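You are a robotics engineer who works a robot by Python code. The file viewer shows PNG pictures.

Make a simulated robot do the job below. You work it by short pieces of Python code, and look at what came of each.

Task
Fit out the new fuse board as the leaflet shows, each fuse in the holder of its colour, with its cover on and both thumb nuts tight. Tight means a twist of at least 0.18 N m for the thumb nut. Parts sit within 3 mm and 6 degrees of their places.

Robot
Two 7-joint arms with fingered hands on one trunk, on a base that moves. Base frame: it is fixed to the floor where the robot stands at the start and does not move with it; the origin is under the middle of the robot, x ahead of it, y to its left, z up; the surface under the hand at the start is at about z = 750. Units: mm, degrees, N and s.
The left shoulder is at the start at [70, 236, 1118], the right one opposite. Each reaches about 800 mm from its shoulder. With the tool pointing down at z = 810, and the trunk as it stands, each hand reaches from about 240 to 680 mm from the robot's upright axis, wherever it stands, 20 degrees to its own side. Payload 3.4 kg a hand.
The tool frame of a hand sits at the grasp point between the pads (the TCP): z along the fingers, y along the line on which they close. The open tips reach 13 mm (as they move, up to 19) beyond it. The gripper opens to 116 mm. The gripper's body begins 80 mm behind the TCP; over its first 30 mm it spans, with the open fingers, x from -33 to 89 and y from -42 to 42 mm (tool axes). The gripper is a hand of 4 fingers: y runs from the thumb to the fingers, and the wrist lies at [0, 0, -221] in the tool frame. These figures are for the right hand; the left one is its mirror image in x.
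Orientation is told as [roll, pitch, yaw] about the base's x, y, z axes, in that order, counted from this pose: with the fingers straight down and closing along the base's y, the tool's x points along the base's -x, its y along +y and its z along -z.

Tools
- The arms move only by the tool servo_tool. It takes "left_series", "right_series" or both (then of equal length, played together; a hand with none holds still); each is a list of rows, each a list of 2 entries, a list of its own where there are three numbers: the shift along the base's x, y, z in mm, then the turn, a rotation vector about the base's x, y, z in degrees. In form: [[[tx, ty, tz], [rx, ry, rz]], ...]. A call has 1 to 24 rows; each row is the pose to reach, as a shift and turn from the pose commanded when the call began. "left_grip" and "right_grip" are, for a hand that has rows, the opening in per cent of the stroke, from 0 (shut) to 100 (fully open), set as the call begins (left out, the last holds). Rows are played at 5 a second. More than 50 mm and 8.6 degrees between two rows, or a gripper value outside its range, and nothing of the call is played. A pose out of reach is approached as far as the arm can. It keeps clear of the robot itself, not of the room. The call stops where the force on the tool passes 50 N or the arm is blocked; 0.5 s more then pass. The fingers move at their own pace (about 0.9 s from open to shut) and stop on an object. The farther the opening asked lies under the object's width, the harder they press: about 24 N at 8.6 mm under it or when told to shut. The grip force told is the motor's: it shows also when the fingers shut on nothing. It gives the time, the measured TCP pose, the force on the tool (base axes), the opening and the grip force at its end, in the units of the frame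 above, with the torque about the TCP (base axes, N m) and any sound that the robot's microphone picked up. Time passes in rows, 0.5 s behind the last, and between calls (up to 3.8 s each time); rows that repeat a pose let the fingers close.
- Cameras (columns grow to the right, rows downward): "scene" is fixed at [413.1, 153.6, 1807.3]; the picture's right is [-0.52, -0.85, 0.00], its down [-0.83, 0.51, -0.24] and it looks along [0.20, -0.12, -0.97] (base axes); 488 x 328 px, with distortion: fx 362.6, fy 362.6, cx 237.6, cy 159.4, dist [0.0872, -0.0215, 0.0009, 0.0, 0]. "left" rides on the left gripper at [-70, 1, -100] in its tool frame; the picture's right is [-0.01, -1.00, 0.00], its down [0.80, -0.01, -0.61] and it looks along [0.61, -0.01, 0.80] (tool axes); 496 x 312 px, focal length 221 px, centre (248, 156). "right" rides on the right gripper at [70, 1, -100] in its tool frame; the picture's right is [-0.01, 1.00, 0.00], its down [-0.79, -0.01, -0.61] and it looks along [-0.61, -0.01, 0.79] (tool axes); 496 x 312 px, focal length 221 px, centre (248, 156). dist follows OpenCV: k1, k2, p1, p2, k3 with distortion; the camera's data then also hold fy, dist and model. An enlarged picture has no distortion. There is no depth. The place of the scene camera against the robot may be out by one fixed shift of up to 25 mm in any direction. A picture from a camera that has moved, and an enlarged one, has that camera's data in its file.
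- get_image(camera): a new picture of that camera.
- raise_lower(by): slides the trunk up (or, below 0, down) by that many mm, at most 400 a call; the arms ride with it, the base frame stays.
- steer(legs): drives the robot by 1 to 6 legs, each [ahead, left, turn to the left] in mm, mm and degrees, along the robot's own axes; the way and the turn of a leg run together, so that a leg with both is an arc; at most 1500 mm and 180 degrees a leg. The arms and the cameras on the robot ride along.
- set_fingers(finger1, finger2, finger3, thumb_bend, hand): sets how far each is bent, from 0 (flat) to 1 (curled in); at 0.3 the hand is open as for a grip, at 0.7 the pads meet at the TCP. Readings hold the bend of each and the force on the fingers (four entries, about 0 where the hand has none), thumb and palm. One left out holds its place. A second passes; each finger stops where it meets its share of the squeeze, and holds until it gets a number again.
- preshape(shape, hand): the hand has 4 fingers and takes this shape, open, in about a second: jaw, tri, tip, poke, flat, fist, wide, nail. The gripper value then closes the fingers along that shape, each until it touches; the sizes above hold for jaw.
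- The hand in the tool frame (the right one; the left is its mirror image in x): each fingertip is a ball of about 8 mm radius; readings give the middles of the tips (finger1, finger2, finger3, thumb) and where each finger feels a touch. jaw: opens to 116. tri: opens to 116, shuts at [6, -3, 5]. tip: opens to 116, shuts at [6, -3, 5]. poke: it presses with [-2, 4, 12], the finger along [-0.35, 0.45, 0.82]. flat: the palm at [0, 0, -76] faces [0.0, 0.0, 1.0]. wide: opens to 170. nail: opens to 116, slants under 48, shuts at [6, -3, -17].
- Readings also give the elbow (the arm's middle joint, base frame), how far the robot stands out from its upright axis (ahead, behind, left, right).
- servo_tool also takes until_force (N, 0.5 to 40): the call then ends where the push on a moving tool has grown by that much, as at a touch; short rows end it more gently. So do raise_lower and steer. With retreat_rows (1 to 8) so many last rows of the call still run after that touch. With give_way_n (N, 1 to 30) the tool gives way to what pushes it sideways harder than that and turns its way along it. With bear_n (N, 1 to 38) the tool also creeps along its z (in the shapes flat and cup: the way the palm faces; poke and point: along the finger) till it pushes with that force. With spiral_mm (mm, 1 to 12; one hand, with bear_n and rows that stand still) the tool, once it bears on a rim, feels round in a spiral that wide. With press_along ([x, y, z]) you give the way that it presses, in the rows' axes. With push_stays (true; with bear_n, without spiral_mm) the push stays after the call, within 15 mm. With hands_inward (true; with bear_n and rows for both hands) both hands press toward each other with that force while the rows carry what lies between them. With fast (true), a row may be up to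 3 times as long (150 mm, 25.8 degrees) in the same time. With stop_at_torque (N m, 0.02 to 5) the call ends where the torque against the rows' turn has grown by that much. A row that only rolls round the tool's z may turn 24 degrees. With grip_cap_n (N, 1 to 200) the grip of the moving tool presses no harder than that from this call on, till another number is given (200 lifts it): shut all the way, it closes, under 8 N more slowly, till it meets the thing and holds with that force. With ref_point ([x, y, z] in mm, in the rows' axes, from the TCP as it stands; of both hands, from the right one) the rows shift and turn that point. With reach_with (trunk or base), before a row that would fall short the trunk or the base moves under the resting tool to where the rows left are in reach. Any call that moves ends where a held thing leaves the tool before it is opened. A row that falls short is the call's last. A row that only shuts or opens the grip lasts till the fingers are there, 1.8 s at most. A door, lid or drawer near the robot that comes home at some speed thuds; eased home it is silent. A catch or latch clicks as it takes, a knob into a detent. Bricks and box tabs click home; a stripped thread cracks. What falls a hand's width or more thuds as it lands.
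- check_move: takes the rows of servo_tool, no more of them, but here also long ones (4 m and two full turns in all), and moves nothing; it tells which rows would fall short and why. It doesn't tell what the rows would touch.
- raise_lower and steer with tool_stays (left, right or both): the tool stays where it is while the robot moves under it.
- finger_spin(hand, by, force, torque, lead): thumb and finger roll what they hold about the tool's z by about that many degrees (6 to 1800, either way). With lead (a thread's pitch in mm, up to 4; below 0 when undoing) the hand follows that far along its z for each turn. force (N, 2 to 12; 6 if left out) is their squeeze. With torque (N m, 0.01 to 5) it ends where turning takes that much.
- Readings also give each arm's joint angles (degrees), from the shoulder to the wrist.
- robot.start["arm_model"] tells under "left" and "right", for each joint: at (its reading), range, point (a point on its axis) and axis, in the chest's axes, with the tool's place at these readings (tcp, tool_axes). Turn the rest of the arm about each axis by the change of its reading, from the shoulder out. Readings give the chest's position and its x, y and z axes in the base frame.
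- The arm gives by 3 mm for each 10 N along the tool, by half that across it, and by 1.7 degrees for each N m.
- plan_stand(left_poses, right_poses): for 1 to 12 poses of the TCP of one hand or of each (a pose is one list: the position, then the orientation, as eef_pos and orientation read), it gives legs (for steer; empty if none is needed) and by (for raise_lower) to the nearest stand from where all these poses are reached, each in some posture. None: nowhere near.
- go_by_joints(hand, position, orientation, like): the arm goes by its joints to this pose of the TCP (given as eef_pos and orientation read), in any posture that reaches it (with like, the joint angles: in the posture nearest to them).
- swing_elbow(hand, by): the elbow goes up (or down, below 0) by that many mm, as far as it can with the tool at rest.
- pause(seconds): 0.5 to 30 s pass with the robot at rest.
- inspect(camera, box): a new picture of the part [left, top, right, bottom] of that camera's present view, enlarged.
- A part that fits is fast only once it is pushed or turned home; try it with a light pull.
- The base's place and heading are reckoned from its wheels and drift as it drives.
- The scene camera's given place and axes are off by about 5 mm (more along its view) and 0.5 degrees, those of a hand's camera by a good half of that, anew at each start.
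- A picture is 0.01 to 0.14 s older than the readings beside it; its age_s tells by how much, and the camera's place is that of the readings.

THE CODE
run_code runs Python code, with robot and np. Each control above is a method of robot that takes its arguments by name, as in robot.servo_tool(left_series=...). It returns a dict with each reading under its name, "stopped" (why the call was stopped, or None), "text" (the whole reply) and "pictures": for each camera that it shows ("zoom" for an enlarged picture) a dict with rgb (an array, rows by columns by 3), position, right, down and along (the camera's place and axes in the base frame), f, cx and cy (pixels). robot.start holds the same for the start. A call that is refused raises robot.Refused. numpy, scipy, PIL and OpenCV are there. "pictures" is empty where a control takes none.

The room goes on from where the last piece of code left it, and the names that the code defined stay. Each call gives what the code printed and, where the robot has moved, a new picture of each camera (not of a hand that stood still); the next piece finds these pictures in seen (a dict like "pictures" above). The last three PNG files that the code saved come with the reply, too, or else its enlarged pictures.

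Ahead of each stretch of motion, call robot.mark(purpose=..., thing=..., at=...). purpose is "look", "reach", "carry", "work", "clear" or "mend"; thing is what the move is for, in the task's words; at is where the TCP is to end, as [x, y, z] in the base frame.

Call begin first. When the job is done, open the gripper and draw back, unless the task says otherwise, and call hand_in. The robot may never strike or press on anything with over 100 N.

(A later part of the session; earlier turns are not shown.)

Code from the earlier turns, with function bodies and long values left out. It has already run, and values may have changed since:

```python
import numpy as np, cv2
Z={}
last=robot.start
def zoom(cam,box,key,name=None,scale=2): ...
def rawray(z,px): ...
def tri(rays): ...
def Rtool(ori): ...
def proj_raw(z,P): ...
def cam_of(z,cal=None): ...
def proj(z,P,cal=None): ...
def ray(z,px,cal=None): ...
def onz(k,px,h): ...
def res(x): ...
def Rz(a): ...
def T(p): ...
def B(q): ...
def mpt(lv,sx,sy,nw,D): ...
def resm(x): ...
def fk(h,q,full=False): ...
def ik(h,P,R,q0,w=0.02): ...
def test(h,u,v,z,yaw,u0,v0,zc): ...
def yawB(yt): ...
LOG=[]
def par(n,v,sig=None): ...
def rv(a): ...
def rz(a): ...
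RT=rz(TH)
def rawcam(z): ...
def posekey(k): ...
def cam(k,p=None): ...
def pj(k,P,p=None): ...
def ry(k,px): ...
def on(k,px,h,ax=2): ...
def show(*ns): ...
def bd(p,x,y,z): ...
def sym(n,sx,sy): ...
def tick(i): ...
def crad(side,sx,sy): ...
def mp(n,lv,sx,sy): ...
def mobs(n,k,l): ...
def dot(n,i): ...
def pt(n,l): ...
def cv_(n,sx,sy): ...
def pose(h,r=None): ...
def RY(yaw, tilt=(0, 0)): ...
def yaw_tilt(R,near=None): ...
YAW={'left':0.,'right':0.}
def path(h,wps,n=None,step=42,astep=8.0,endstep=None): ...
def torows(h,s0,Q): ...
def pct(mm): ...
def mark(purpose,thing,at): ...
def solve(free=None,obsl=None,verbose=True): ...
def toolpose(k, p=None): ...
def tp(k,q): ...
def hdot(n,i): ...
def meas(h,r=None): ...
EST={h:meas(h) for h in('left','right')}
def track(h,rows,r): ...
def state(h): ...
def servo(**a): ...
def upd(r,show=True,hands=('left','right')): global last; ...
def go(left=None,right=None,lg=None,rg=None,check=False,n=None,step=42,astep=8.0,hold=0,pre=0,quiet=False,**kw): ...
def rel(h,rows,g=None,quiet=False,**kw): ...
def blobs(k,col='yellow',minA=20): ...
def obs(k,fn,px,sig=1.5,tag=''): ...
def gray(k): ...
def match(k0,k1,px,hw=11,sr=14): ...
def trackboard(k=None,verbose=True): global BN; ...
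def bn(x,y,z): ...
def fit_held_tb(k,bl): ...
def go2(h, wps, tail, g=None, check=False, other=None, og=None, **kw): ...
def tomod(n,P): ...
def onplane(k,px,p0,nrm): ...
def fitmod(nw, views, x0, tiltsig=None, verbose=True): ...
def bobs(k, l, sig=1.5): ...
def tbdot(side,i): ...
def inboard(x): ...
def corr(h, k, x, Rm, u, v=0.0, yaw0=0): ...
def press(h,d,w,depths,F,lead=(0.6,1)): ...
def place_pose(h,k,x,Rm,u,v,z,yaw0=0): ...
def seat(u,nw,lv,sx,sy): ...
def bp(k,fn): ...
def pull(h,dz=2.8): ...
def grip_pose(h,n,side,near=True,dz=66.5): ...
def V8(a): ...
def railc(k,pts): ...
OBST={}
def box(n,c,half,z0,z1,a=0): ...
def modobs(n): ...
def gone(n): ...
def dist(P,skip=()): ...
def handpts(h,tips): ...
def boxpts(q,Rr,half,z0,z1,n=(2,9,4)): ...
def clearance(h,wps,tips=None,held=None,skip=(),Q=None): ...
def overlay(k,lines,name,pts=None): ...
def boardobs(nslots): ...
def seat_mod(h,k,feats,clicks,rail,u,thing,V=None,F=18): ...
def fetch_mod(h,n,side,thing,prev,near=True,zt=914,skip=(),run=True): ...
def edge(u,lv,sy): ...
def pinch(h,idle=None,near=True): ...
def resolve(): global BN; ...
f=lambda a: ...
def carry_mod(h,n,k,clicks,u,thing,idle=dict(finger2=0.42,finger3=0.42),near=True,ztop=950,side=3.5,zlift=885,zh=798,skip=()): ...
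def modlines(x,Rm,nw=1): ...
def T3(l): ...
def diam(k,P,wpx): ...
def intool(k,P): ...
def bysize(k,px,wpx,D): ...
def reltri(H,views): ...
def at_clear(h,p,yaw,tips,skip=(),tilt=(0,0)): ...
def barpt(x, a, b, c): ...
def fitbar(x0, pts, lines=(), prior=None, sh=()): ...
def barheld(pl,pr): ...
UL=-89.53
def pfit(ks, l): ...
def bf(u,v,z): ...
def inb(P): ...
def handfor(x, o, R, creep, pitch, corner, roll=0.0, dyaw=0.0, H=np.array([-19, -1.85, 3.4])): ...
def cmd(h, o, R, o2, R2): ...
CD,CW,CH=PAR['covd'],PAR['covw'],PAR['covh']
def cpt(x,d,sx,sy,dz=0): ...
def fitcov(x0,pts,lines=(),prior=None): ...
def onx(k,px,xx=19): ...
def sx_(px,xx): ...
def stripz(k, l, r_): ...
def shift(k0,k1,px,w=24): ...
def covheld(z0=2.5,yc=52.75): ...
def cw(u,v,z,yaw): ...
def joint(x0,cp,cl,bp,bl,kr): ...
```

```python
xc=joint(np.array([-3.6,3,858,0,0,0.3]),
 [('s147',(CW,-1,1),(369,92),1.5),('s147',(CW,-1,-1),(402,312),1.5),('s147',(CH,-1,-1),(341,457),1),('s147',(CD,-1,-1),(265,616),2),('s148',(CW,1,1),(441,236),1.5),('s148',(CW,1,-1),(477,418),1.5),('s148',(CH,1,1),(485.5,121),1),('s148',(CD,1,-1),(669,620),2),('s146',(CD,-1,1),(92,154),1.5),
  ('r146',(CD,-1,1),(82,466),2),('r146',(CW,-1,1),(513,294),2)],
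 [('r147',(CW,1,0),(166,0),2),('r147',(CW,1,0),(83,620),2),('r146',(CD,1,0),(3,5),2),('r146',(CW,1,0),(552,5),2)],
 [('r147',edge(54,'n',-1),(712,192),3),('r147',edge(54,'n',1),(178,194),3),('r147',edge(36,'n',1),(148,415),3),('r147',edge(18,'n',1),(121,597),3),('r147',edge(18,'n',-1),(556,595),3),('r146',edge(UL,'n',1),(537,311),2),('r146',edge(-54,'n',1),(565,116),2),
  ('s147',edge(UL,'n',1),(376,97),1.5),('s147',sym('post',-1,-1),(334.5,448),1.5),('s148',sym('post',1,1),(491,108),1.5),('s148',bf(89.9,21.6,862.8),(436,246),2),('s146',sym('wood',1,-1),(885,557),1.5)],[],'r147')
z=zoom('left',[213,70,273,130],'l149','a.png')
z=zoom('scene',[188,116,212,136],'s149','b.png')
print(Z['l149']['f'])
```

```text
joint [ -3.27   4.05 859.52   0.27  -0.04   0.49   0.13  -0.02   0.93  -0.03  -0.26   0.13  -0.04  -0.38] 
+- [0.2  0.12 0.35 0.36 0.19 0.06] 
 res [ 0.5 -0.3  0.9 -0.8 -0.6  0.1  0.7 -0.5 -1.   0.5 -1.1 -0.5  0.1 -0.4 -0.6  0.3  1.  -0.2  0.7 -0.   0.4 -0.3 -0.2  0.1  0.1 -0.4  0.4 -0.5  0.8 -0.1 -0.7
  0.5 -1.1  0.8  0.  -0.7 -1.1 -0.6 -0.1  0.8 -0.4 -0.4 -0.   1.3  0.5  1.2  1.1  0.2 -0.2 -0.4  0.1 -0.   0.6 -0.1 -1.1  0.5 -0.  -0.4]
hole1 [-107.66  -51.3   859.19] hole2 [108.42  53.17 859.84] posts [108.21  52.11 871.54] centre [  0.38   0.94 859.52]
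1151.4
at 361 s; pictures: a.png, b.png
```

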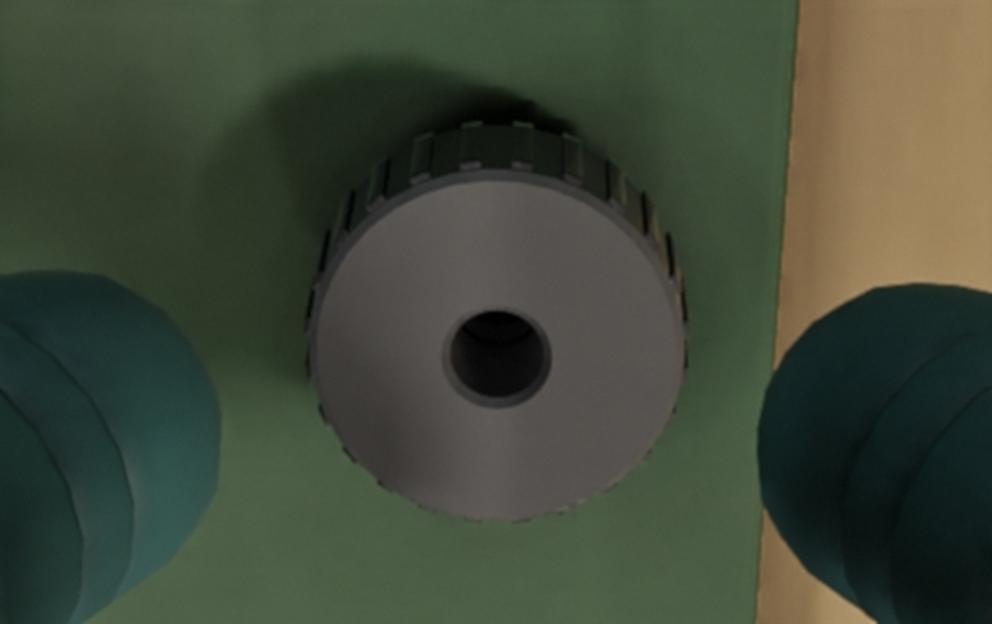

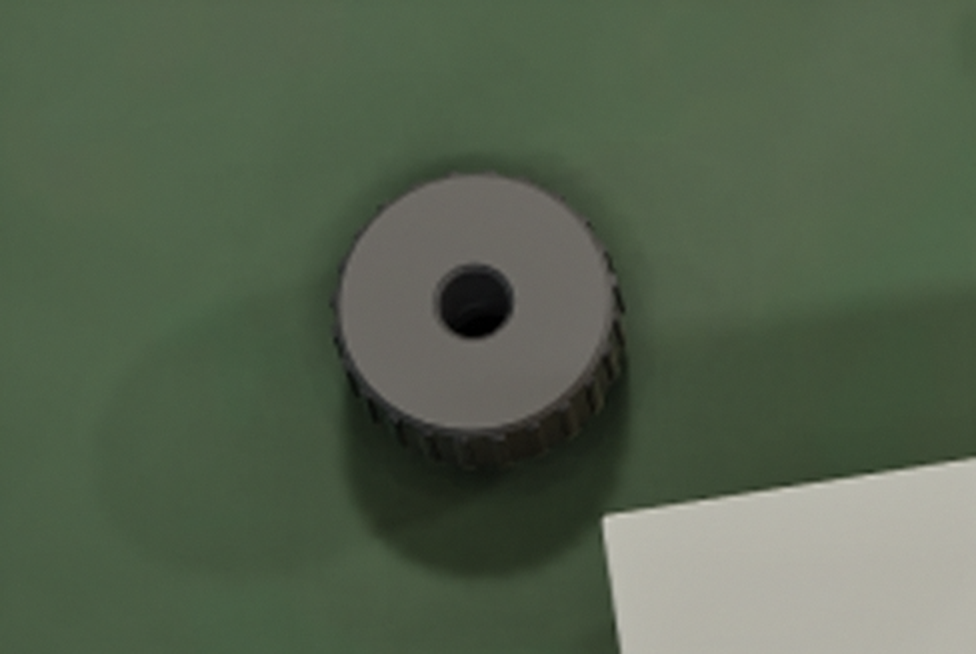

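```python
def onaxis(k,px,P):
    o_,d=ry(k,px);t=((P[:2]-o_[:2])@d[:2])/(d[:2]@d[:2]);q=o_+t*d;return q[2].round(2),np.round(q[:2]-P[:2],2)
P1=bn(-108.2,-52.1,0);P2=bn(108.2,52.1,0)
print('r77',onaxis('r77',(640,317),P1),onaxis('r77',(640,416),P1))
print('r79',onaxis('r79',(619,559),P1))
print('r133',onaxis('r133',(484,273),P1),onaxis('r133',(547,412),P1))
print('l77',onaxis('l77',(102,56),P1),onaxis('l77',(68,135),P1))
# nut size
for k,c_,e1,e2 in(('l149',(497,358),(309,352),(686,352)),('s149',(474,301),(335,305),(613,297))):
    print(k,on(k,c_,775.5),np.linalg.norm(on(k,e1,775.5)-on(k,e2,775.5)))
print('bore',np.linalg.norm(on('l149',(450,354),774.8)-on('l149',(546,354),774.8)),np.linalg.norm(on('l149',(442,358),775.5)-on('l149',(552,358),775.5)))
print('nut in left tool',intool('l149',on('l149',(497,358),775.5)),toolpose('l149')[0],state('left'))
C=on('l149',(497,358),775.5);print('height',onaxis('l149',(497,169),C+[-13.3,0,0]),onaxis('l149',(497,124),C+[-13.3,0,0]))
C2=on('s149',(474,301),775.5)
print(on('r75',(797,327),775.5),on('r75',(669,325),775.5),on('r75',(924,325),775.5),onaxis('r75',(797,256),C2+[13.3,0,0]),onaxis('r75',(797,177),C2+[13.3,0,0]))
```

```text
r77 (np.float64(856.06), array([-0.01,  0.3 ])) (np.float64(872.46), array([-0.01,  0.36]))
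r79 (np.float64(856.4), array([-0.01,  0.27]))
r133 (np.float64(854.66), array([-0.36,  0.6 ])) (np.float64(870.55), array([-0.44,  0.75]))
l77 (np.float64(856.8), array([0.26, 0.49])) (np.float64(872.75), array([0.21, 0.41]))
l149 [-312.87  251.51  775.5 ] 27.17158649193275
s149 [-146.28  136.32  775.5 ] 26.887164655452047
bore 6.954175581443555 7.941573229934732
nut in left tool [ 0.6   0.49 57.72] [-314.05  252.21  833.21] [-313.95  252.44  834.61   90.02   -0.03   -0.09]
height (np.float64(773.95), array([0.  , 0.04])) (np.float64(764.99), array([-0.01, -0.11]))
[-144.28  137.29  775.5 ] [-143.63  150.96  775.5 ] [-144.11  123.76  775.5 ] (np.float64(773.82), array([-0.16,  1.44])) (np.float64(764.91), array([-0.07,  0.64]))
at 361 s; pictures: none, as the robot has not moved
```

```python
for n in ['B_rail','B_tb','B_mods','B_stop','B_plate2','B_red','B_blue']:OBST.pop(n,None)
box('cover',xc[:2],(127.8,81.8),781,859.6,xc[5])
for sgn in(-1,1):box('B_post%d'%sgn,bn(sgn*108.2,sgn*52.1,0),(3,3),800,872.5)
N2=np.array([-145.9,136.5]);N1=np.array([-312.9,251.5])
wps=[(-6,57,900,95,-1,1),(-70,95,912,135,0,0),(-138,133,900,175,0,0),(N2[0],N2[1],885,180,0,0)]
tips=[[19,21,4.5],[-19,21,4.5],[-19,-21,4.5],[19,-21,4.5]]
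c=clearance('right',wps,tips=tips,skip=('B_nose2',));c2=clearance('right',wps+[(N2[0],N2[1],777,180,0,0)],tips=tips,skip=('B_nose2',))
go(right=wps,check=True)
print({h:[(j['range']) for j in robot.start['arm_model'][h]['joints']] if 'joints' in robot.start['arm_model'][h] else robot.start['arm_model'][h].keys() for h in('left','right')})
print(last['left_joint angles'],last['right_joint angles'])
```

```text
clear: [(np.float64(5.7), 'cover', [-2.0, 55.0, 880.0, 91.0])]
clear: [(np.float64(6.5), 'cover', [-3.0, 55.0, 881.0, 91.0]), (np.float64(10.2), 'B_plate', [-146.0, 136.0, 777.0, 180.0])]
13 rows; ['every row is in reach']
{'left': dict_keys(['at', 'range', 'point', 'axis', 'slides', 'tcp', 'tool_axes']), 'right': dict_keys(['at', 'range', 'point', 'axis', 'slides', 'tcp', 'tool_axes'])}
[76.6, 19.4, -92.2, 37.3, -92.1, 75.7, 18.2] [70.8, 33.2, -85.2, 104.4, -104.6, 87.6, 70.2]
at 361 s; pictures: scene
```

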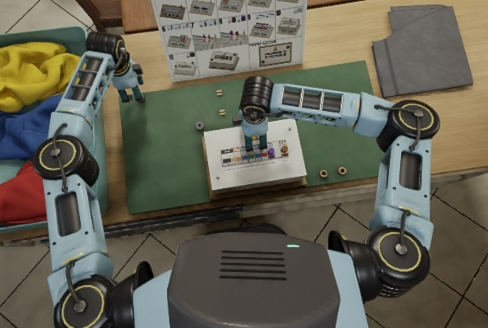

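```python
print({h:robot.start['arm_model'][h]['range'] for h in('left','right')})
mark('reach','thumb nut',(N2[0],N2[1],778))
r=go(right=wps,rg=26)
z0={h:meas(h)[0] for h in('left','right')}
mark('reach','thumb nut',(N1[0],N1[1],778))
r=upd(robot.raise_lower(by=-47))
for h in('left','right'):EST[h]=(EST[h][0]+[0,0,-47],EST[h][1])
print({h:meas(h)[0]-z0[h] for h in z0},r['chest position'])
z=zoom('left',[190,85,306,195],'l150','a.png')
z=zoom('right',[190,70,306,180],'r150','b.png')
```

```text
{'left': [[-66.0, 170.0], [-23.0, 147.0], [-147.0, 147.0], [2.0, 144.0], [-164.0, 164.0], [-115.0, 115.0], [-172.0, 172.0]], 'right': [[-66.0, 170.0], [-23.0, 147.0], [-147.0, 147.0], [2.0, 144.0], [-164.0, 164.0], [-115.0, 115.0], [-172.0, 172.0]]}
t 364.6 stopped: 
  > stops so far: 1, the hardest at 54 N
  right meas [-147.8   135.14  884.3 ] est [-146.47  136.09  884.79] yaw 180.2 tilt [0. 0.] F [0.7, -0.6, -0.4] Tq [-0.03, -0.02, 0.0] open 26.1 g 0.1 ff [0.0, 0.0, 0.0, 0.0, 0.0, 0.0] q7 -27.2
t 365.9 stopped: 
  > stops so far: 1, the hardest at 54 N
  left meas [-315.53  253.27  786.7 ] est [-313.95  252.44  834.61] yaw 90.1 tilt [-0.1 -0.4] F [-0.1, -0.3, -0.2] Tq [0.0, 0.02, 0.01] open 25.9 g 0.0 ff [0.0, 0.0, 0.0, 0.0, 0.0, 0.0] q7 18.2
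  right meas [-145.87  135.97  838.5 ] est [-146.47  136.09  884.79] yaw 180.0 tilt [ 0.1 -0.1] F [-0.7, -0.9, -0.2] Tq [-0.01, -0.02, 0.01] open 26.1 g 0.1 ff [0.0, 0.0, 0.1, 0.1, 0.1, 0.1] q7 -27.1
{'left': array([ -0.67,   0.8 , -45.6 ]), 'right': array([  1.93,   0.83, -45.8 ])} [308.0, 221.0, 1149.3]
at 366 s; pictures: scene, right, left, a.png, b.png
```

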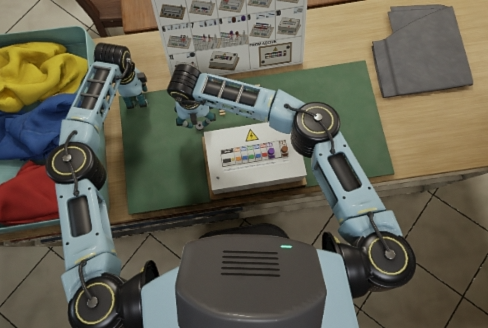

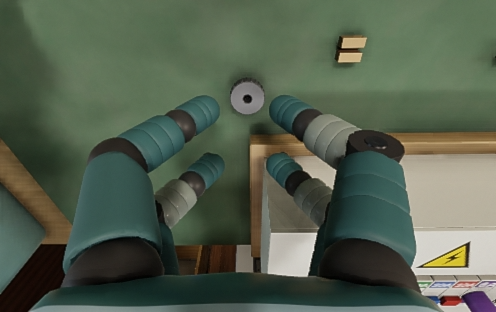

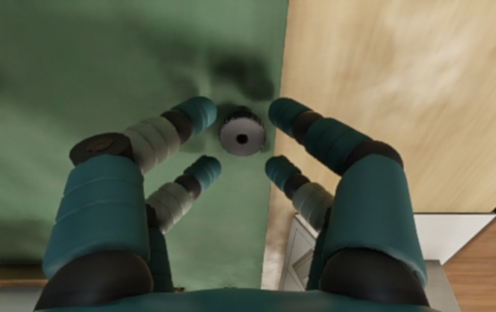

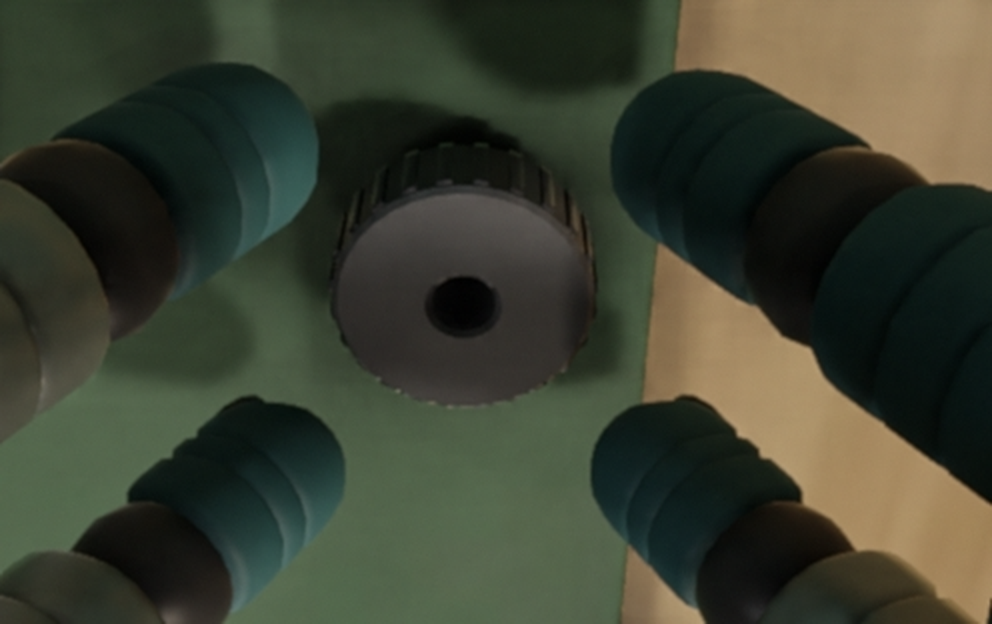

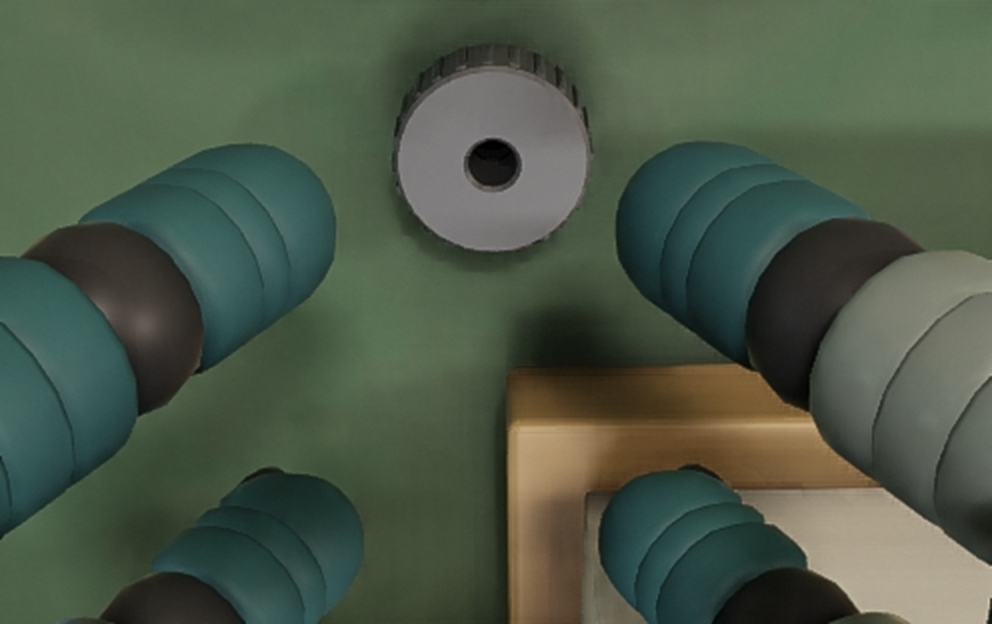

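```python
def nutin(k,c_,e1,e2,D=27.0):
    # nut top centre in the tool frame, from its known width
    o,R=toolpose(k);oc,d=ry(k,c_);_,d1=ry(k,e1);_,d2=ry(k,e2);a=np.arccos(d1@d2);s=D/2/np.tan(a/2)
    return R.T@(oc+s*d-o)
for h,k,c_,e1,e2 in(('left','l150',(463,306),(332,303),(594,303)),('right','r150',(492,164),(395,162),(591,162))):
    o,R=toolpose(k);print(h,o,yaw_tilt(R,YAW[h]),'by z',intool(k,on(k,c_,775.2)),'by size',nutin(k,c_,e1,e2),on(k,c_,775.2))
def ballin(k,inner,xx):
    o_,d=ry(k,inner);o,R=toolpose(k);a=R.T@(o_-o);b=R.T@d;return (a+b*(xx-a[0])/b[0]).round(2)
print('left balls',[ballin('l150',p,x_) for p,x_ in(((319,150),-19),((611,155),-19),((346,470),19),((591,470),19))],last['left_fingertips'])
print('right balls',[ballin('r150',p,x_) for p,x_ in(((336,225),19),((616,222),19),((364,540),-19),((599,537),-19))],last['right_fingertips'])
go(left=[(None,None,777.5,None)],right=[(None,None,778,None)],check=True)
```

```text
left [-315.07  253.92  786.62] (np.float64(90.0482626726992), array([-0.1 , -0.51])) by z [ 1.58  0.43 11.44] by size [ 1.36  0.42 11.08] [-313.39  253.48  775.2 ]
right [-149.02  136.8   837.28] (np.float64(179.96147429642514), array([0.02, 0.21])) by z [ 0.2   1.01 62.08] by size [ 0.09  1.01 62.35] [-148.23  137.02  775.2 ]
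left balls [array([-19.  ,  13.02,   5.04]), array([-19.  , -13.05,   4.3 ]), array([19.  , 13.14,  5.75]), array([ 19.  , -13.38,   5.86])] [[-18.7, 20.1, 4.8], [18.5, 21.2, 4.5], [18.8, -20.9, 5.1], [-17.8, -20.5, 3.6]]
right balls [array([ 19.  , -13.02,   4.48]), array([19.  , 12.8 ,  4.77]), array([-19.  , -13.14,   4.65]), array([-19.  ,  12.89,   4.97])] [[19.3, 21.1, 4.4], [-18.7, 21.4, 3.8], [-18.3, -20.8, 4.5], [19.2, -20.8, 4.7]]
3 rows; ['every row is in reach']
at 366 s; pictures: scene
```

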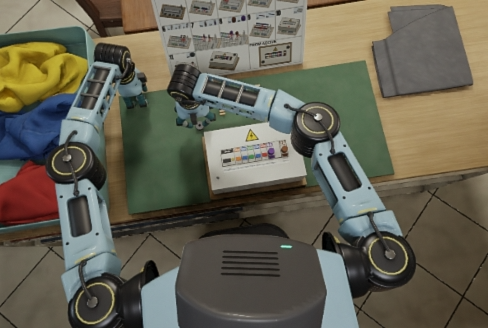

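```python
def ser(rows): return [[[float(x) for x in RT@np.array(w[:3],float)],[float(x) for x in RT@np.array([w[4] if len(w)>4 else 0,w[5] if len(w)>5 else 0,w[3] if len(w)>3 else 0],float)]] for w in rows]
def both(L,R_,lg=None,rg=None,**kw):
    a=dict(left_series=ser(L),right_series=ser(R_))
    if lg is not None:a['left_grip']=pct(lg)
    if rg is not None:a['right_grip']=pct(rg)
    return upd(servo(**a,**kw))
L=[(1.5*a,-0.43*a,-z_,0,0.1*a,0.45*a) for a,z_ in((.4,1.5),(.8,3.5),(1,5.5),(1,7.3),(1,8.6),(1,9.2))]
R_=[(1.0*a,0.15*a,-z_,0,0,-0.1*a) for a,z_ in((.4,14),(.8,34),(1,49),(1,56),(1,59),(1,59.8))]
r=both(L,R_,lg=20,rg=20)
z=zoom('left',[190,85,306,195],'l151','a.png')
z=zoom('right',[190,85,306,195],'r151','b.png')
```

```text
t 368.6 stopped: 
  > stops so far: 1, the hardest at 54 N
  left meas [-311.87  251.58  778.5 ] est [-312.28  251.88  778.44] yaw 90.2 tilt [-0.1 -0.1] F [-0.3, -0.4, 0.0] Tq [0.0, 0.0, -0.02] open 19.4 g 0.0 ff [0.0, 0.0, 0.0, 0.0, 0.1, 0.0] q7 18.1
  right meas [-145.42  136.71  777.4 ] est [-145.46  136.38  777.81] yaw 180.0 tilt [ 0.1 -0.1] F [0.5, 0.2, 0.1] Tq [-0.03, 0.0, -0.04] open 19.4 g 0.0 ff [0.1, 0.0, 0.0, 0.1, 0.0, 0.0] q7 -30.1
at 369 s; pictures: scene, right, left, a.png, b.png
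```

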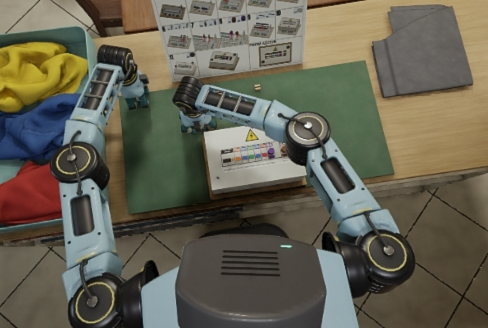

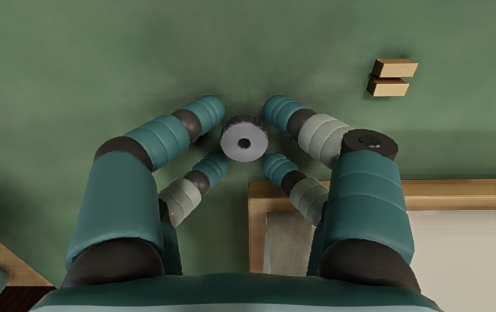

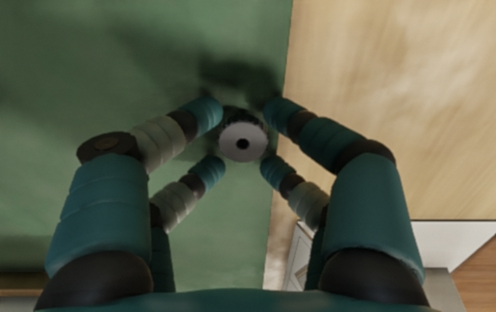

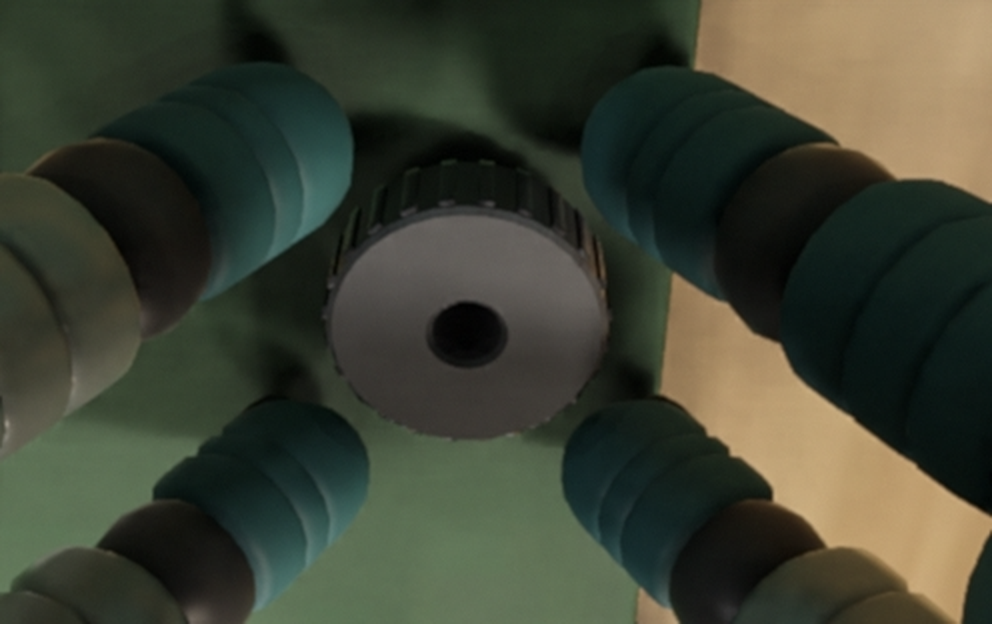

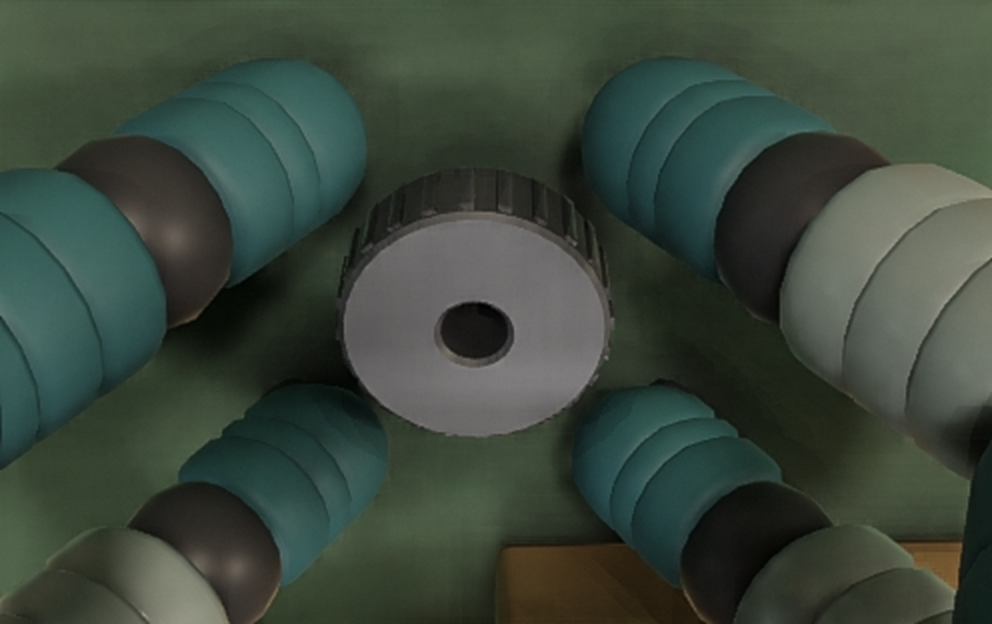

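```python
print(nutin('l151',(467,334),(327,330),(607,330)),nutin('r151',(474,334),(339,331),(609,331)))
r=rel('left',[(0,0,0)],g=0)
print(r['left_fingertips'])
z=zoom('left',[190,85,306,195],'l152','a.png')
```

```text
[-1.01 -0.13  2.41] [-0.84 -0.6   1.73]
t 370.0 stopped: 
  > stops so far: 1, the hardest at 54 N
  left meas [-311.91  251.68  778.5 ] est [-312.17  251.82  778.46] yaw 90.2 tilt [-0.1 -0.1] F [0.1, 0.3, 0.1] Tq [0.0, 0.0, 0.0] open 0.0 g 24.3 ff [0.0, 0.0, 0.0, 0.0, 0.0, 0.1] q7 18.1
[[-18.8, 4.2, 3.5], [18.7, 2.9, 2.0], [18.7, -2.5, 3.0], [-18.8, -1.8, 2.9]]
at 370 s; pictures: scene, left, a.png
```

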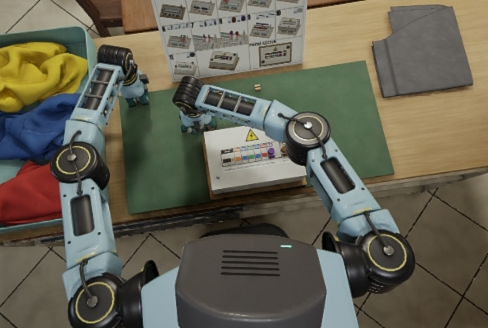

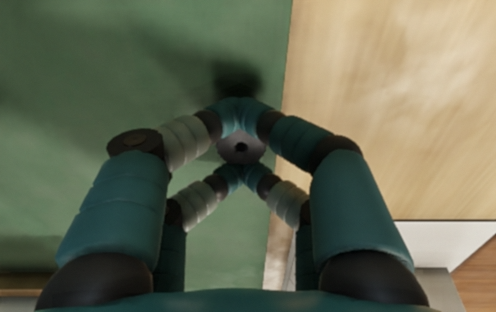

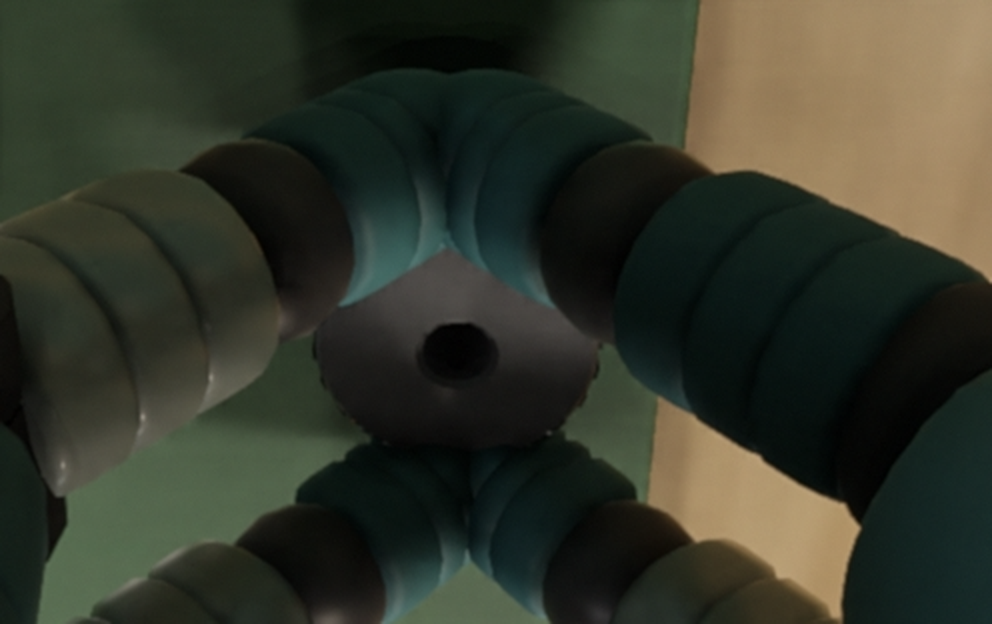

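```python
print(r['text'])
z=zoom('left',[211,115,271,185],'l153','a.png')
z=zoom('scene',[118,80,160,112],'s153','b.png')
print(nutin('l152',(457,353),(314,347),(600,347)))
```

```text
clock: 370.0
left_eef_pos: [964.9, 191.3, 778.5]
left_orientation: [0.1, 0.1, 66.9]
left_force: [0.1, 0.3, 0.1]
left_mean force: [-0.04, -0.12, 0.25]
left_torque: [0.0, 0.0, 0.0]
left_opening: 0.0
left_gripper_force: 24.3
left_shape: tip
left_bend: [0.72, 0.73, 0.72, 0.72]
left_finger forces: [0.0, 0.0, 0.0, 0.0, 0.0, 0.1]
left_fingertips: [[-18.8, 4.2, 3.5], [18.7, 2.9, 2.0], [18.7, -2.5, 3.0], [-18.8, -1.8, 2.9]]
left_joint angles: [76.3, 18.1, -94.2, 35.9, -90.9, 74.5, 18.1]
left_elbow: [721.8, 362.2, 1084.1]
right_eef_pos: [793.5, 83.8, 777.4]
right_orientation: [0.1, 0.1, 156.7]
right_force: [0.3, 0.6, -0.2]
right_mean force: [-0.19, -0.07, -0.07]
right_torque: [0.03, -0.01, 0.03]
right_opening: 19.4
right_gripper_force: 0.0
right_shape: jaw
right_bend: [0.64, 0.64, 0.63, 0.63]
right_finger forces: [0.0, 0.0, 0.1, 0.1, 0.0, 0.0]
right_fingertips: [[19.3, 17.4, 4.1], [-18.9, 18.0, 4.0], [-18.8, -18.0, 4.8], [19.1, -17.8, 5.8]]
right_joint angles: [73.1, -6.2, -93.7, 51.6, -102.4, 78.1, -30.1]
right_elbow: [534.5, -68.4, 1066.1]
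left joints allow a turn about the tool's z of: [190.0, -150.0]
trunk travel left (down, up): [-653.0, 287.0]
robot x, y, heading: [301.8, 223.2, -22.9]
stands out: [668.0, 263.0, 355.0, 293.0]
chest position: [308.1, 221.0, 1149.3]
chest axes: [[0.9207, -0.3902, -0.0037], [0.3902, 0.9207, -0.0009], [0.0038, -0.0006, 1.0]]
stops so far: 1, the hardest at 54 N
[-0.98  0.77 -0.75]
at 370 s; pictures: a.png, b.png
```

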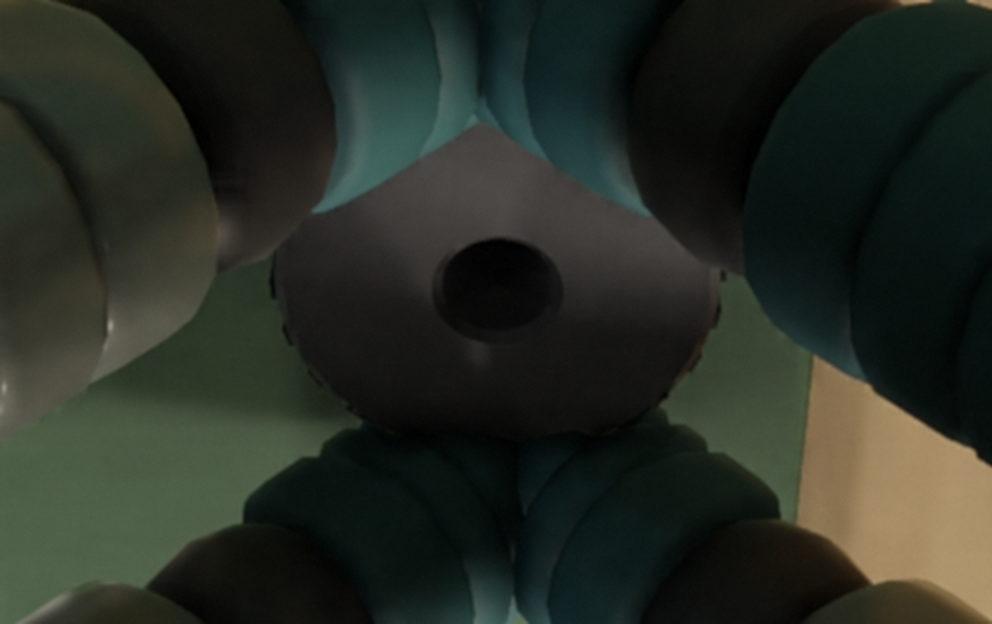

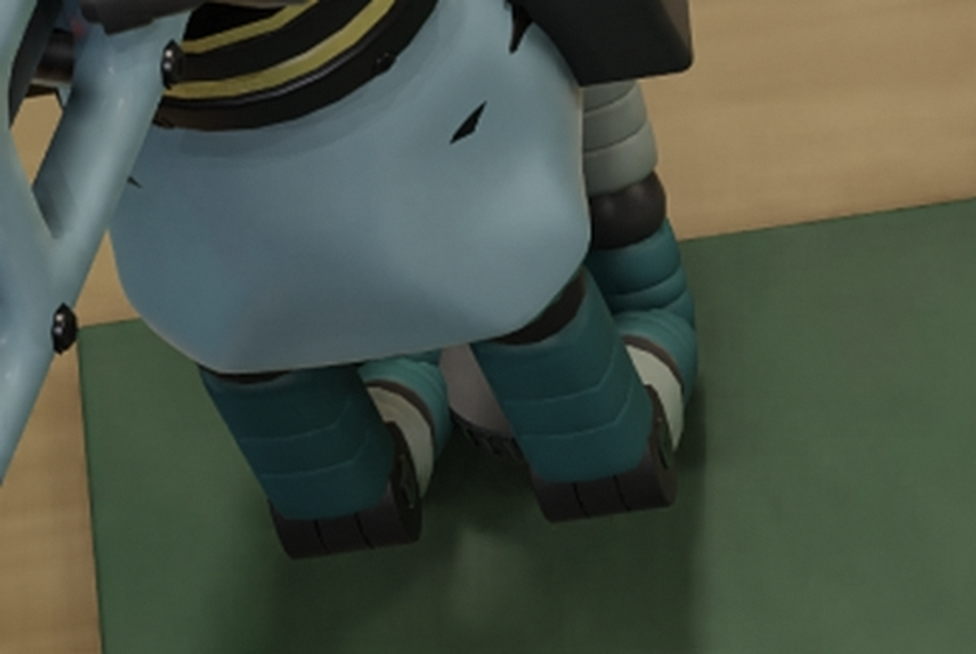

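```python
mark('carry','thumb nut',(-111.5,-49.6,890))
r=rel('left',[(0,0,4),(0,-1,12),(0,-4,24)])
print(r['left_fingertips'])
z=zoom('left',[211,115,271,185],'l154','a.png')
z=zoom('left',[150,60,346,240],'l155','b.png')
print(shift('l153','l154',(497,288),45))
```

```text
t 371.3 stopped: 
  > stops so far: 1, the hardest at 54 N
  left meas [-312.62  247.01  802.2 ] est [-312.3   247.58  802.38] yaw 90.2 tilt [-0.1 -0. ] F [-0.2, -0.5, -0.1] Tq [-0.06, -0.01, -0.04] open 0.0 g 23.8 ff [0.0, 0.1, 0.0, 0.1, 0.0, 0.0] q7 22.3
[[-18.8, 4.2, 3.5], [18.8, 2.3, 2.7], [19.1, -5.3, 3.4], [-18.8, -1.8, 2.9]]
(array([ 0.22, -1.68], dtype=float32), 0.998)
at 371 s; pictures: scene, left, a.png, b.png
```

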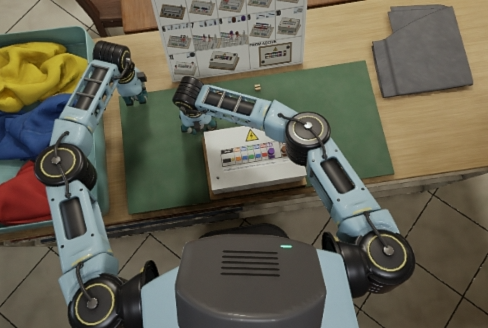

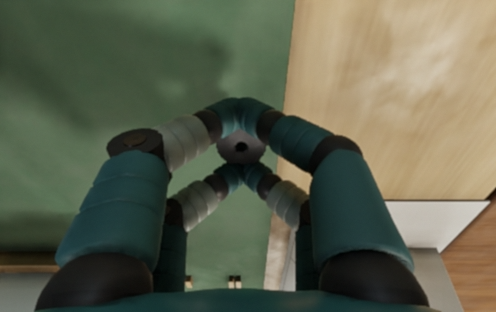

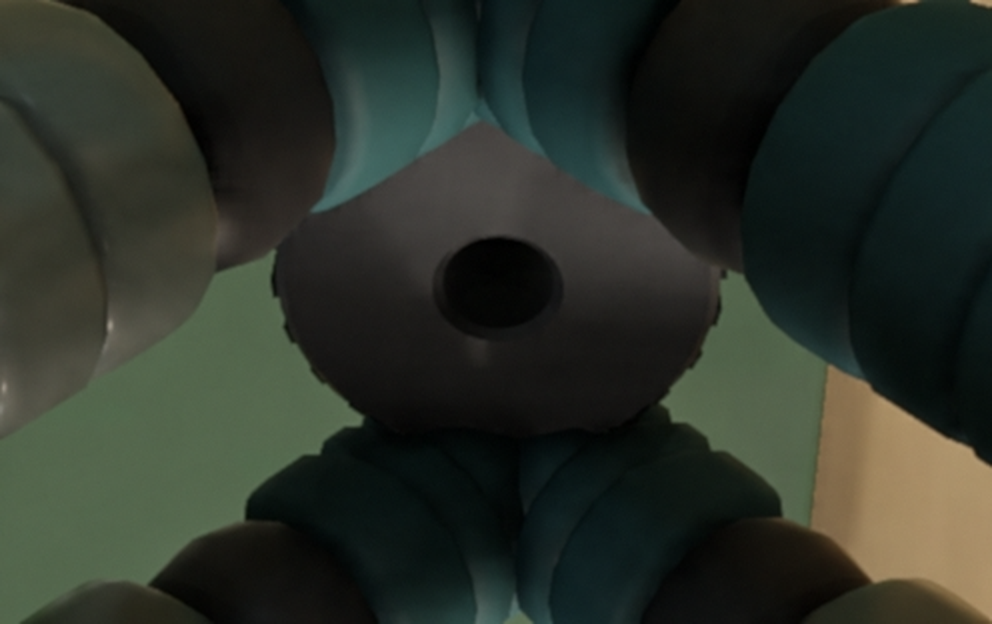

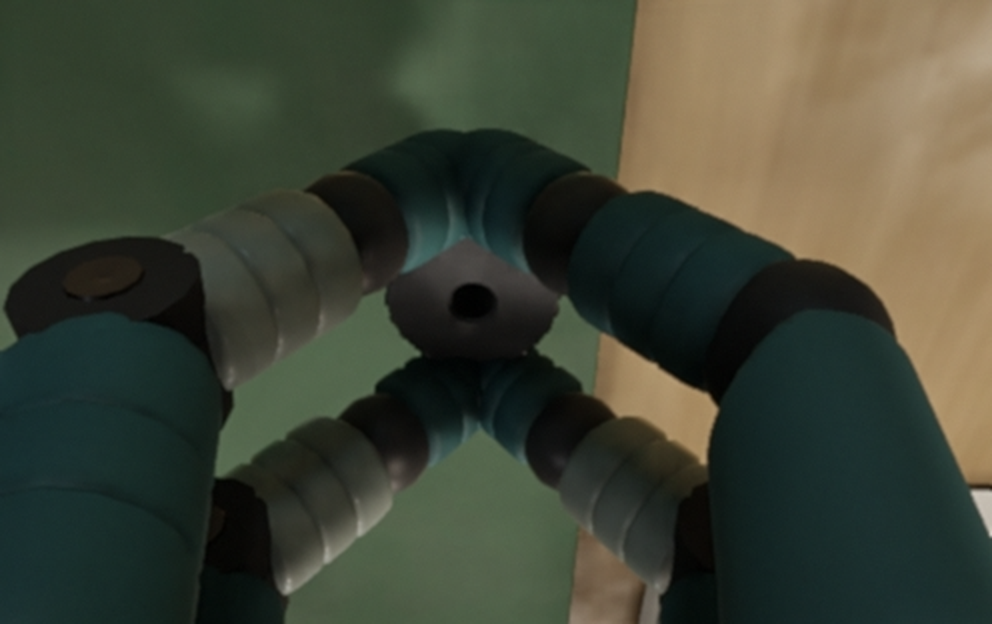

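```python
ks=set()
for l in LOG:ks|=set(l.keys())
print(sorted(ks))
for l in LOG:
    if l.get('clock') in(347.8,337.2,304.9,371.3,370.0):print(l['clock'],[ln for ln in l['text'].split('\n') if 'touch' in ln or 'finger forces' in ln or 'bend' in ln])
```

```text
['chest axes', 'chest position', 'clock', 'heard', "left joints allow a turn about the tool's z of", 'left_bend', 'left_eef_pos', 'left_elbow', 'left_finger forces', 'left_fingertips', 'left_force', 'left_gripper_force', 'left_joint angles', 'left_mean force', 'left_opening', 'left_orientation', 'left_shape', 'left_torque', 'left_touch', 'right hand out of reach, approached as far as the arm can', "right joints allow a turn about the tool's z of", 'right_bend', 'right_eef_pos', 'right_elbow', 'right_finger forces', 'right_fingertips', 'right_force', 'right_gripper_force', 'right_joint angles', 'right_mean force', 'right_opening', 'right_orientation', 'right_shape', 'right_torque', 'right_touch', 'robot x, y, heading', 'stands out', 'stopped', 'stopped in row 10 (left hand)', 'stopped in row 12 (left hand)', 'stopped in row 12 (right hand)', 'stopped in row 13 (left hand)', 'stopped in row 13 (right hand)', 'stopped in row 15 (left hand)', 'stopped in row 3 (left hand)', 'stopped in row 6 (left hand)', 'stopped in row 7 (right hand)', 'stopped in row 8 (left hand)', 'stopped in row 9 (left hand)', 'stopped in row 9 (right hand)', 'stops so far', 'text', 'trunk travel left (down, up)']
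304.9 ['left_bend: [0.5, 0.5, 0.5, 0.5]', 'left_finger forces: [0.1, 0.0, 0.1, 0.0, 0.0, 0.0]', 'right_bend: [0.71, 0.71, 0.69, 0.7]', 'right_finger forces: [0.1, 21.5, 21.1, 0.0, 0.0, 0.1]', 'right_touch: [-, [-18.4, 1.6, 3.8], [-19.3, -4.9, 4.0], -]']
304.9 ['left_bend: [0.5, 0.5, 0.5, 0.5]', 'left_finger forces: [0.1, 0.0, 0.1, 0.0, 0.0, 0.0]', 'right_bend: [0.71, 0.71, 0.69, 0.7]', 'right_finger forces: [0.1, 21.5, 21.1, 0.0, 0.0, 0.1]', 'right_touch: [-, [-18.4, 1.6, 3.8], [-19.3, -4.9, 4.0], -]']
337.2 ['left_bend: [0.5, 0.5, 0.5, 0.5]', 'left_finger forces: [0.0, 0.0, 0.1, 0.0, 0.0, 0.0]', 'right_bend: [0.52, 0.52, 0.53, 0.53]', 'right_finger forces: [1.3, 1.8, 4.3, 0.1, 0.0, 0.1]', 'right_touch: [[19.8, 37.1, 12.0], [-18.5, 36.1, 13.6], [-17.8, -36.1, 13.6], -]']
347.8 ['left_bend: [0.61, 0.61, 0.61, 0.61]', 'left_finger forces: [0.0, 0.0, 0.0, 0.0, 0.0, 0.0]', 'right_bend: [0.52, 0.52, 0.52, 0.52]', 'right_finger forces: [12.8, 12.9, 12.9, 0.1, 13.0, 0.0]', 'right_touch: [[19.1, 29.3, 5.2], [-19.2, 29.0, 5.6], [-18.7, -28.7, 5.2], [19.2, -28.4, 4.4]]']
370.0 ['left_bend: [0.72, 0.73, 0.72, 0.72]', 'left_finger forces: [0.0, 0.0, 0.0, 0.0, 0.0, 0.1]', 'right_bend: [0.64, 0.64, 0.63, 0.63]', 'right_finger forces: [0.0, 0.0, 0.1, 0.1, 0.0, 0.0]']
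371.3 ['left_bend: [0.72, 0.73, 0.72, 0.72]', 'left_finger forces: [0.0, 0.1, 0.0, 0.1, 0.0, 0.0]', 'right_bend: [0.64, 0.64, 0.63, 0.63]', 'right_finger forces: [0.1, 0.0, 0.1, 0.0, 0.1, 0.0]']
at 371 s; pictures: none, as the robot has not moved
```

```python
mark('mend','thumb nut',(-294,247,778))
r=rel('left',[(0,0,-12),(0,0,-20),(0,0,-23.9)],until_force=4)
print(r['left_fingertips'])
L=[(0,0,0),(0,0,0.3),(3,0,0.8),(10,-0.4,0.8),(16,-0.7,0.5),(18,-0.7,0)]
R_=[(0,0,0.3),(0,0,0.6),(-0.2,3,1),(-0.4,10,1),(-0.6,16,0.6),(-0.6,18.2,0.2)]
r=both(L,R_,lg=35,rg=35)
z=zoom('left',[190,70,306,180],'l156','a.png')
z=zoom('right',[190,115,306,225],'r156','b.png')
```

```text
t 372.7 stopped: 
  > stops so far: 1, the hardest at 54 N
  left meas [-311.11  246.79  779.  ] est [-311.95  247.34  778.64] yaw 90.2 tilt [-0.1 -0.1] F [0.1, -0.2, 0.1] Tq [-0.04, -0.01, -0.01] open 0.0 g 24.4 ff [0.0, 0.1, 0.1, 0.0, 0.0, 0.0] q7 20.1
[[-18.8, 4.2, 3.5], [18.8, 2.3, 2.7], [19.1, -5.3, 3.4], [-18.8, -1.8, 2.9]]
t 375.0 stopped: 
  > stops so far: 1, the hardest at 54 N
  left meas [-292.23  246.42  778.2 ] est [-293.43  246.58  778.5 ] yaw 90.2 tilt [-0.1 -0. ] F [0.1, 1.0, 0.0] Tq [-0.01, -0.01, -0.02] open 35.4 g 0.0 ff [0.0, 0.0, 0.0, 0.0, 0.0, 0.0] q7 21.9
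  right meas [-145.89  153.49  779.  ] est [-146.01  154.26  778.31] yaw 180.0 tilt [0. 0.] F [-0.7, 1.4, 0.1] Tq [0.0, -0.02, 0.0] open 34.0 g 0.0 ff [0.0, 0.0, 0.1, 0.0, 0.0, 0.0] q7 -35.7
at 375 s; pictures: scene, right, left, a.png, b.png
```

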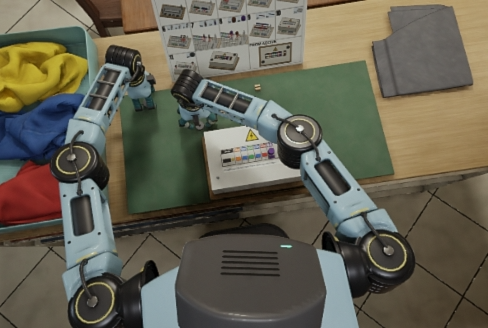

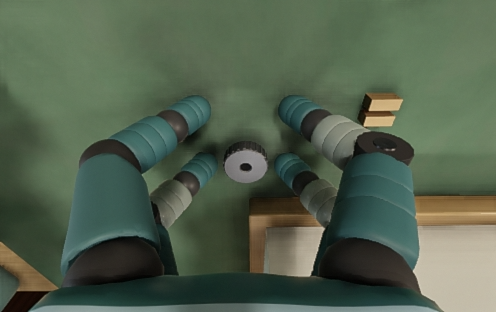

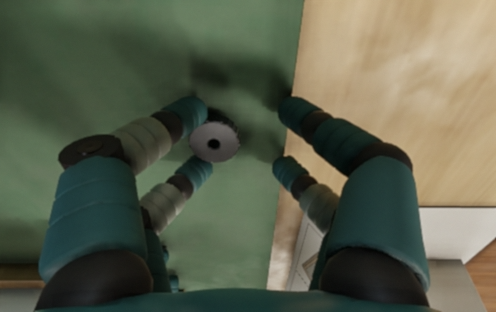

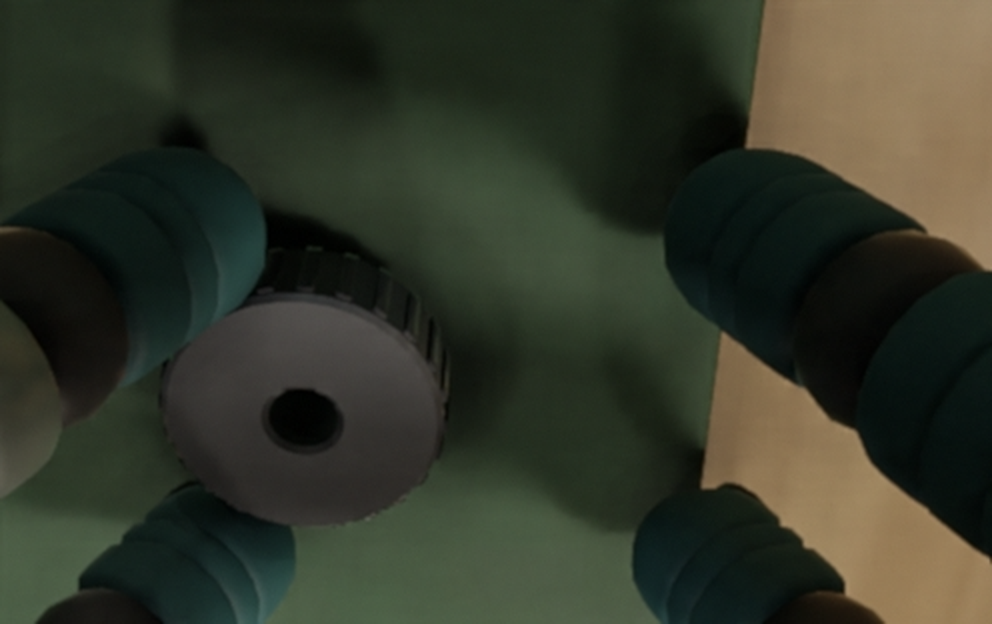

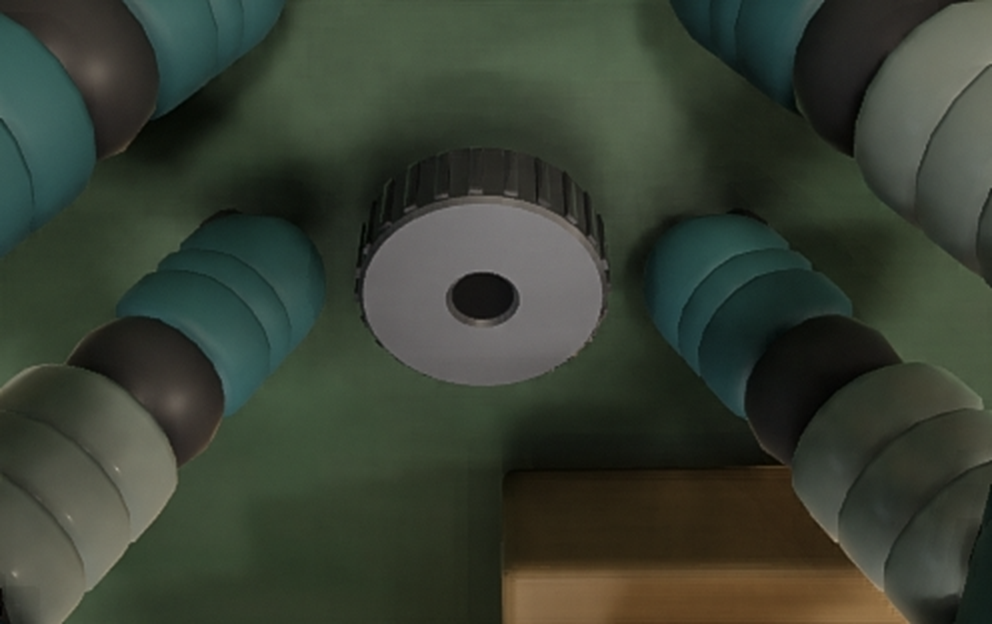

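```python
z=zoom('left',[184,105,254,180],'l157','a.png')
print(nutin('l156',(303,420),(162,410),(446,412)),intool('l156',on('l156',(303,420),775.2)))
print(nutin('r156',(482,298),(359,293),(607,293)),intool('r156',on('r156',(482,298),775.2)))
print(last['left_fingertips'],last['right_fingertips'],toolpose('l156')[0],toolpose('r156')[0])
z=zoom('scene',[122,80,166,112],'s157','b.png')
```

```text
[-1.03 15.64  2.12] [-0.03 15.9   3.61]
[-18.7   -0.05   1.97] [-18.84  -0.05   2.12]
[[-18.9, 25.5, 5.7], [19.1, 25.9, 4.5], [19.9, -25.9, 4.4], [-19.1, -25.7, 5.1]] [[18.5, 25.0, 5.6], [-19.7, 26.4, 4.3], [-18.5, -24.9, 5.0], [18.4, -25.4, 5.3]] [-293.23  247.98  778.74] [-147.35  154.39  777.32]
at 375 s; pictures: a.png, b.png
```

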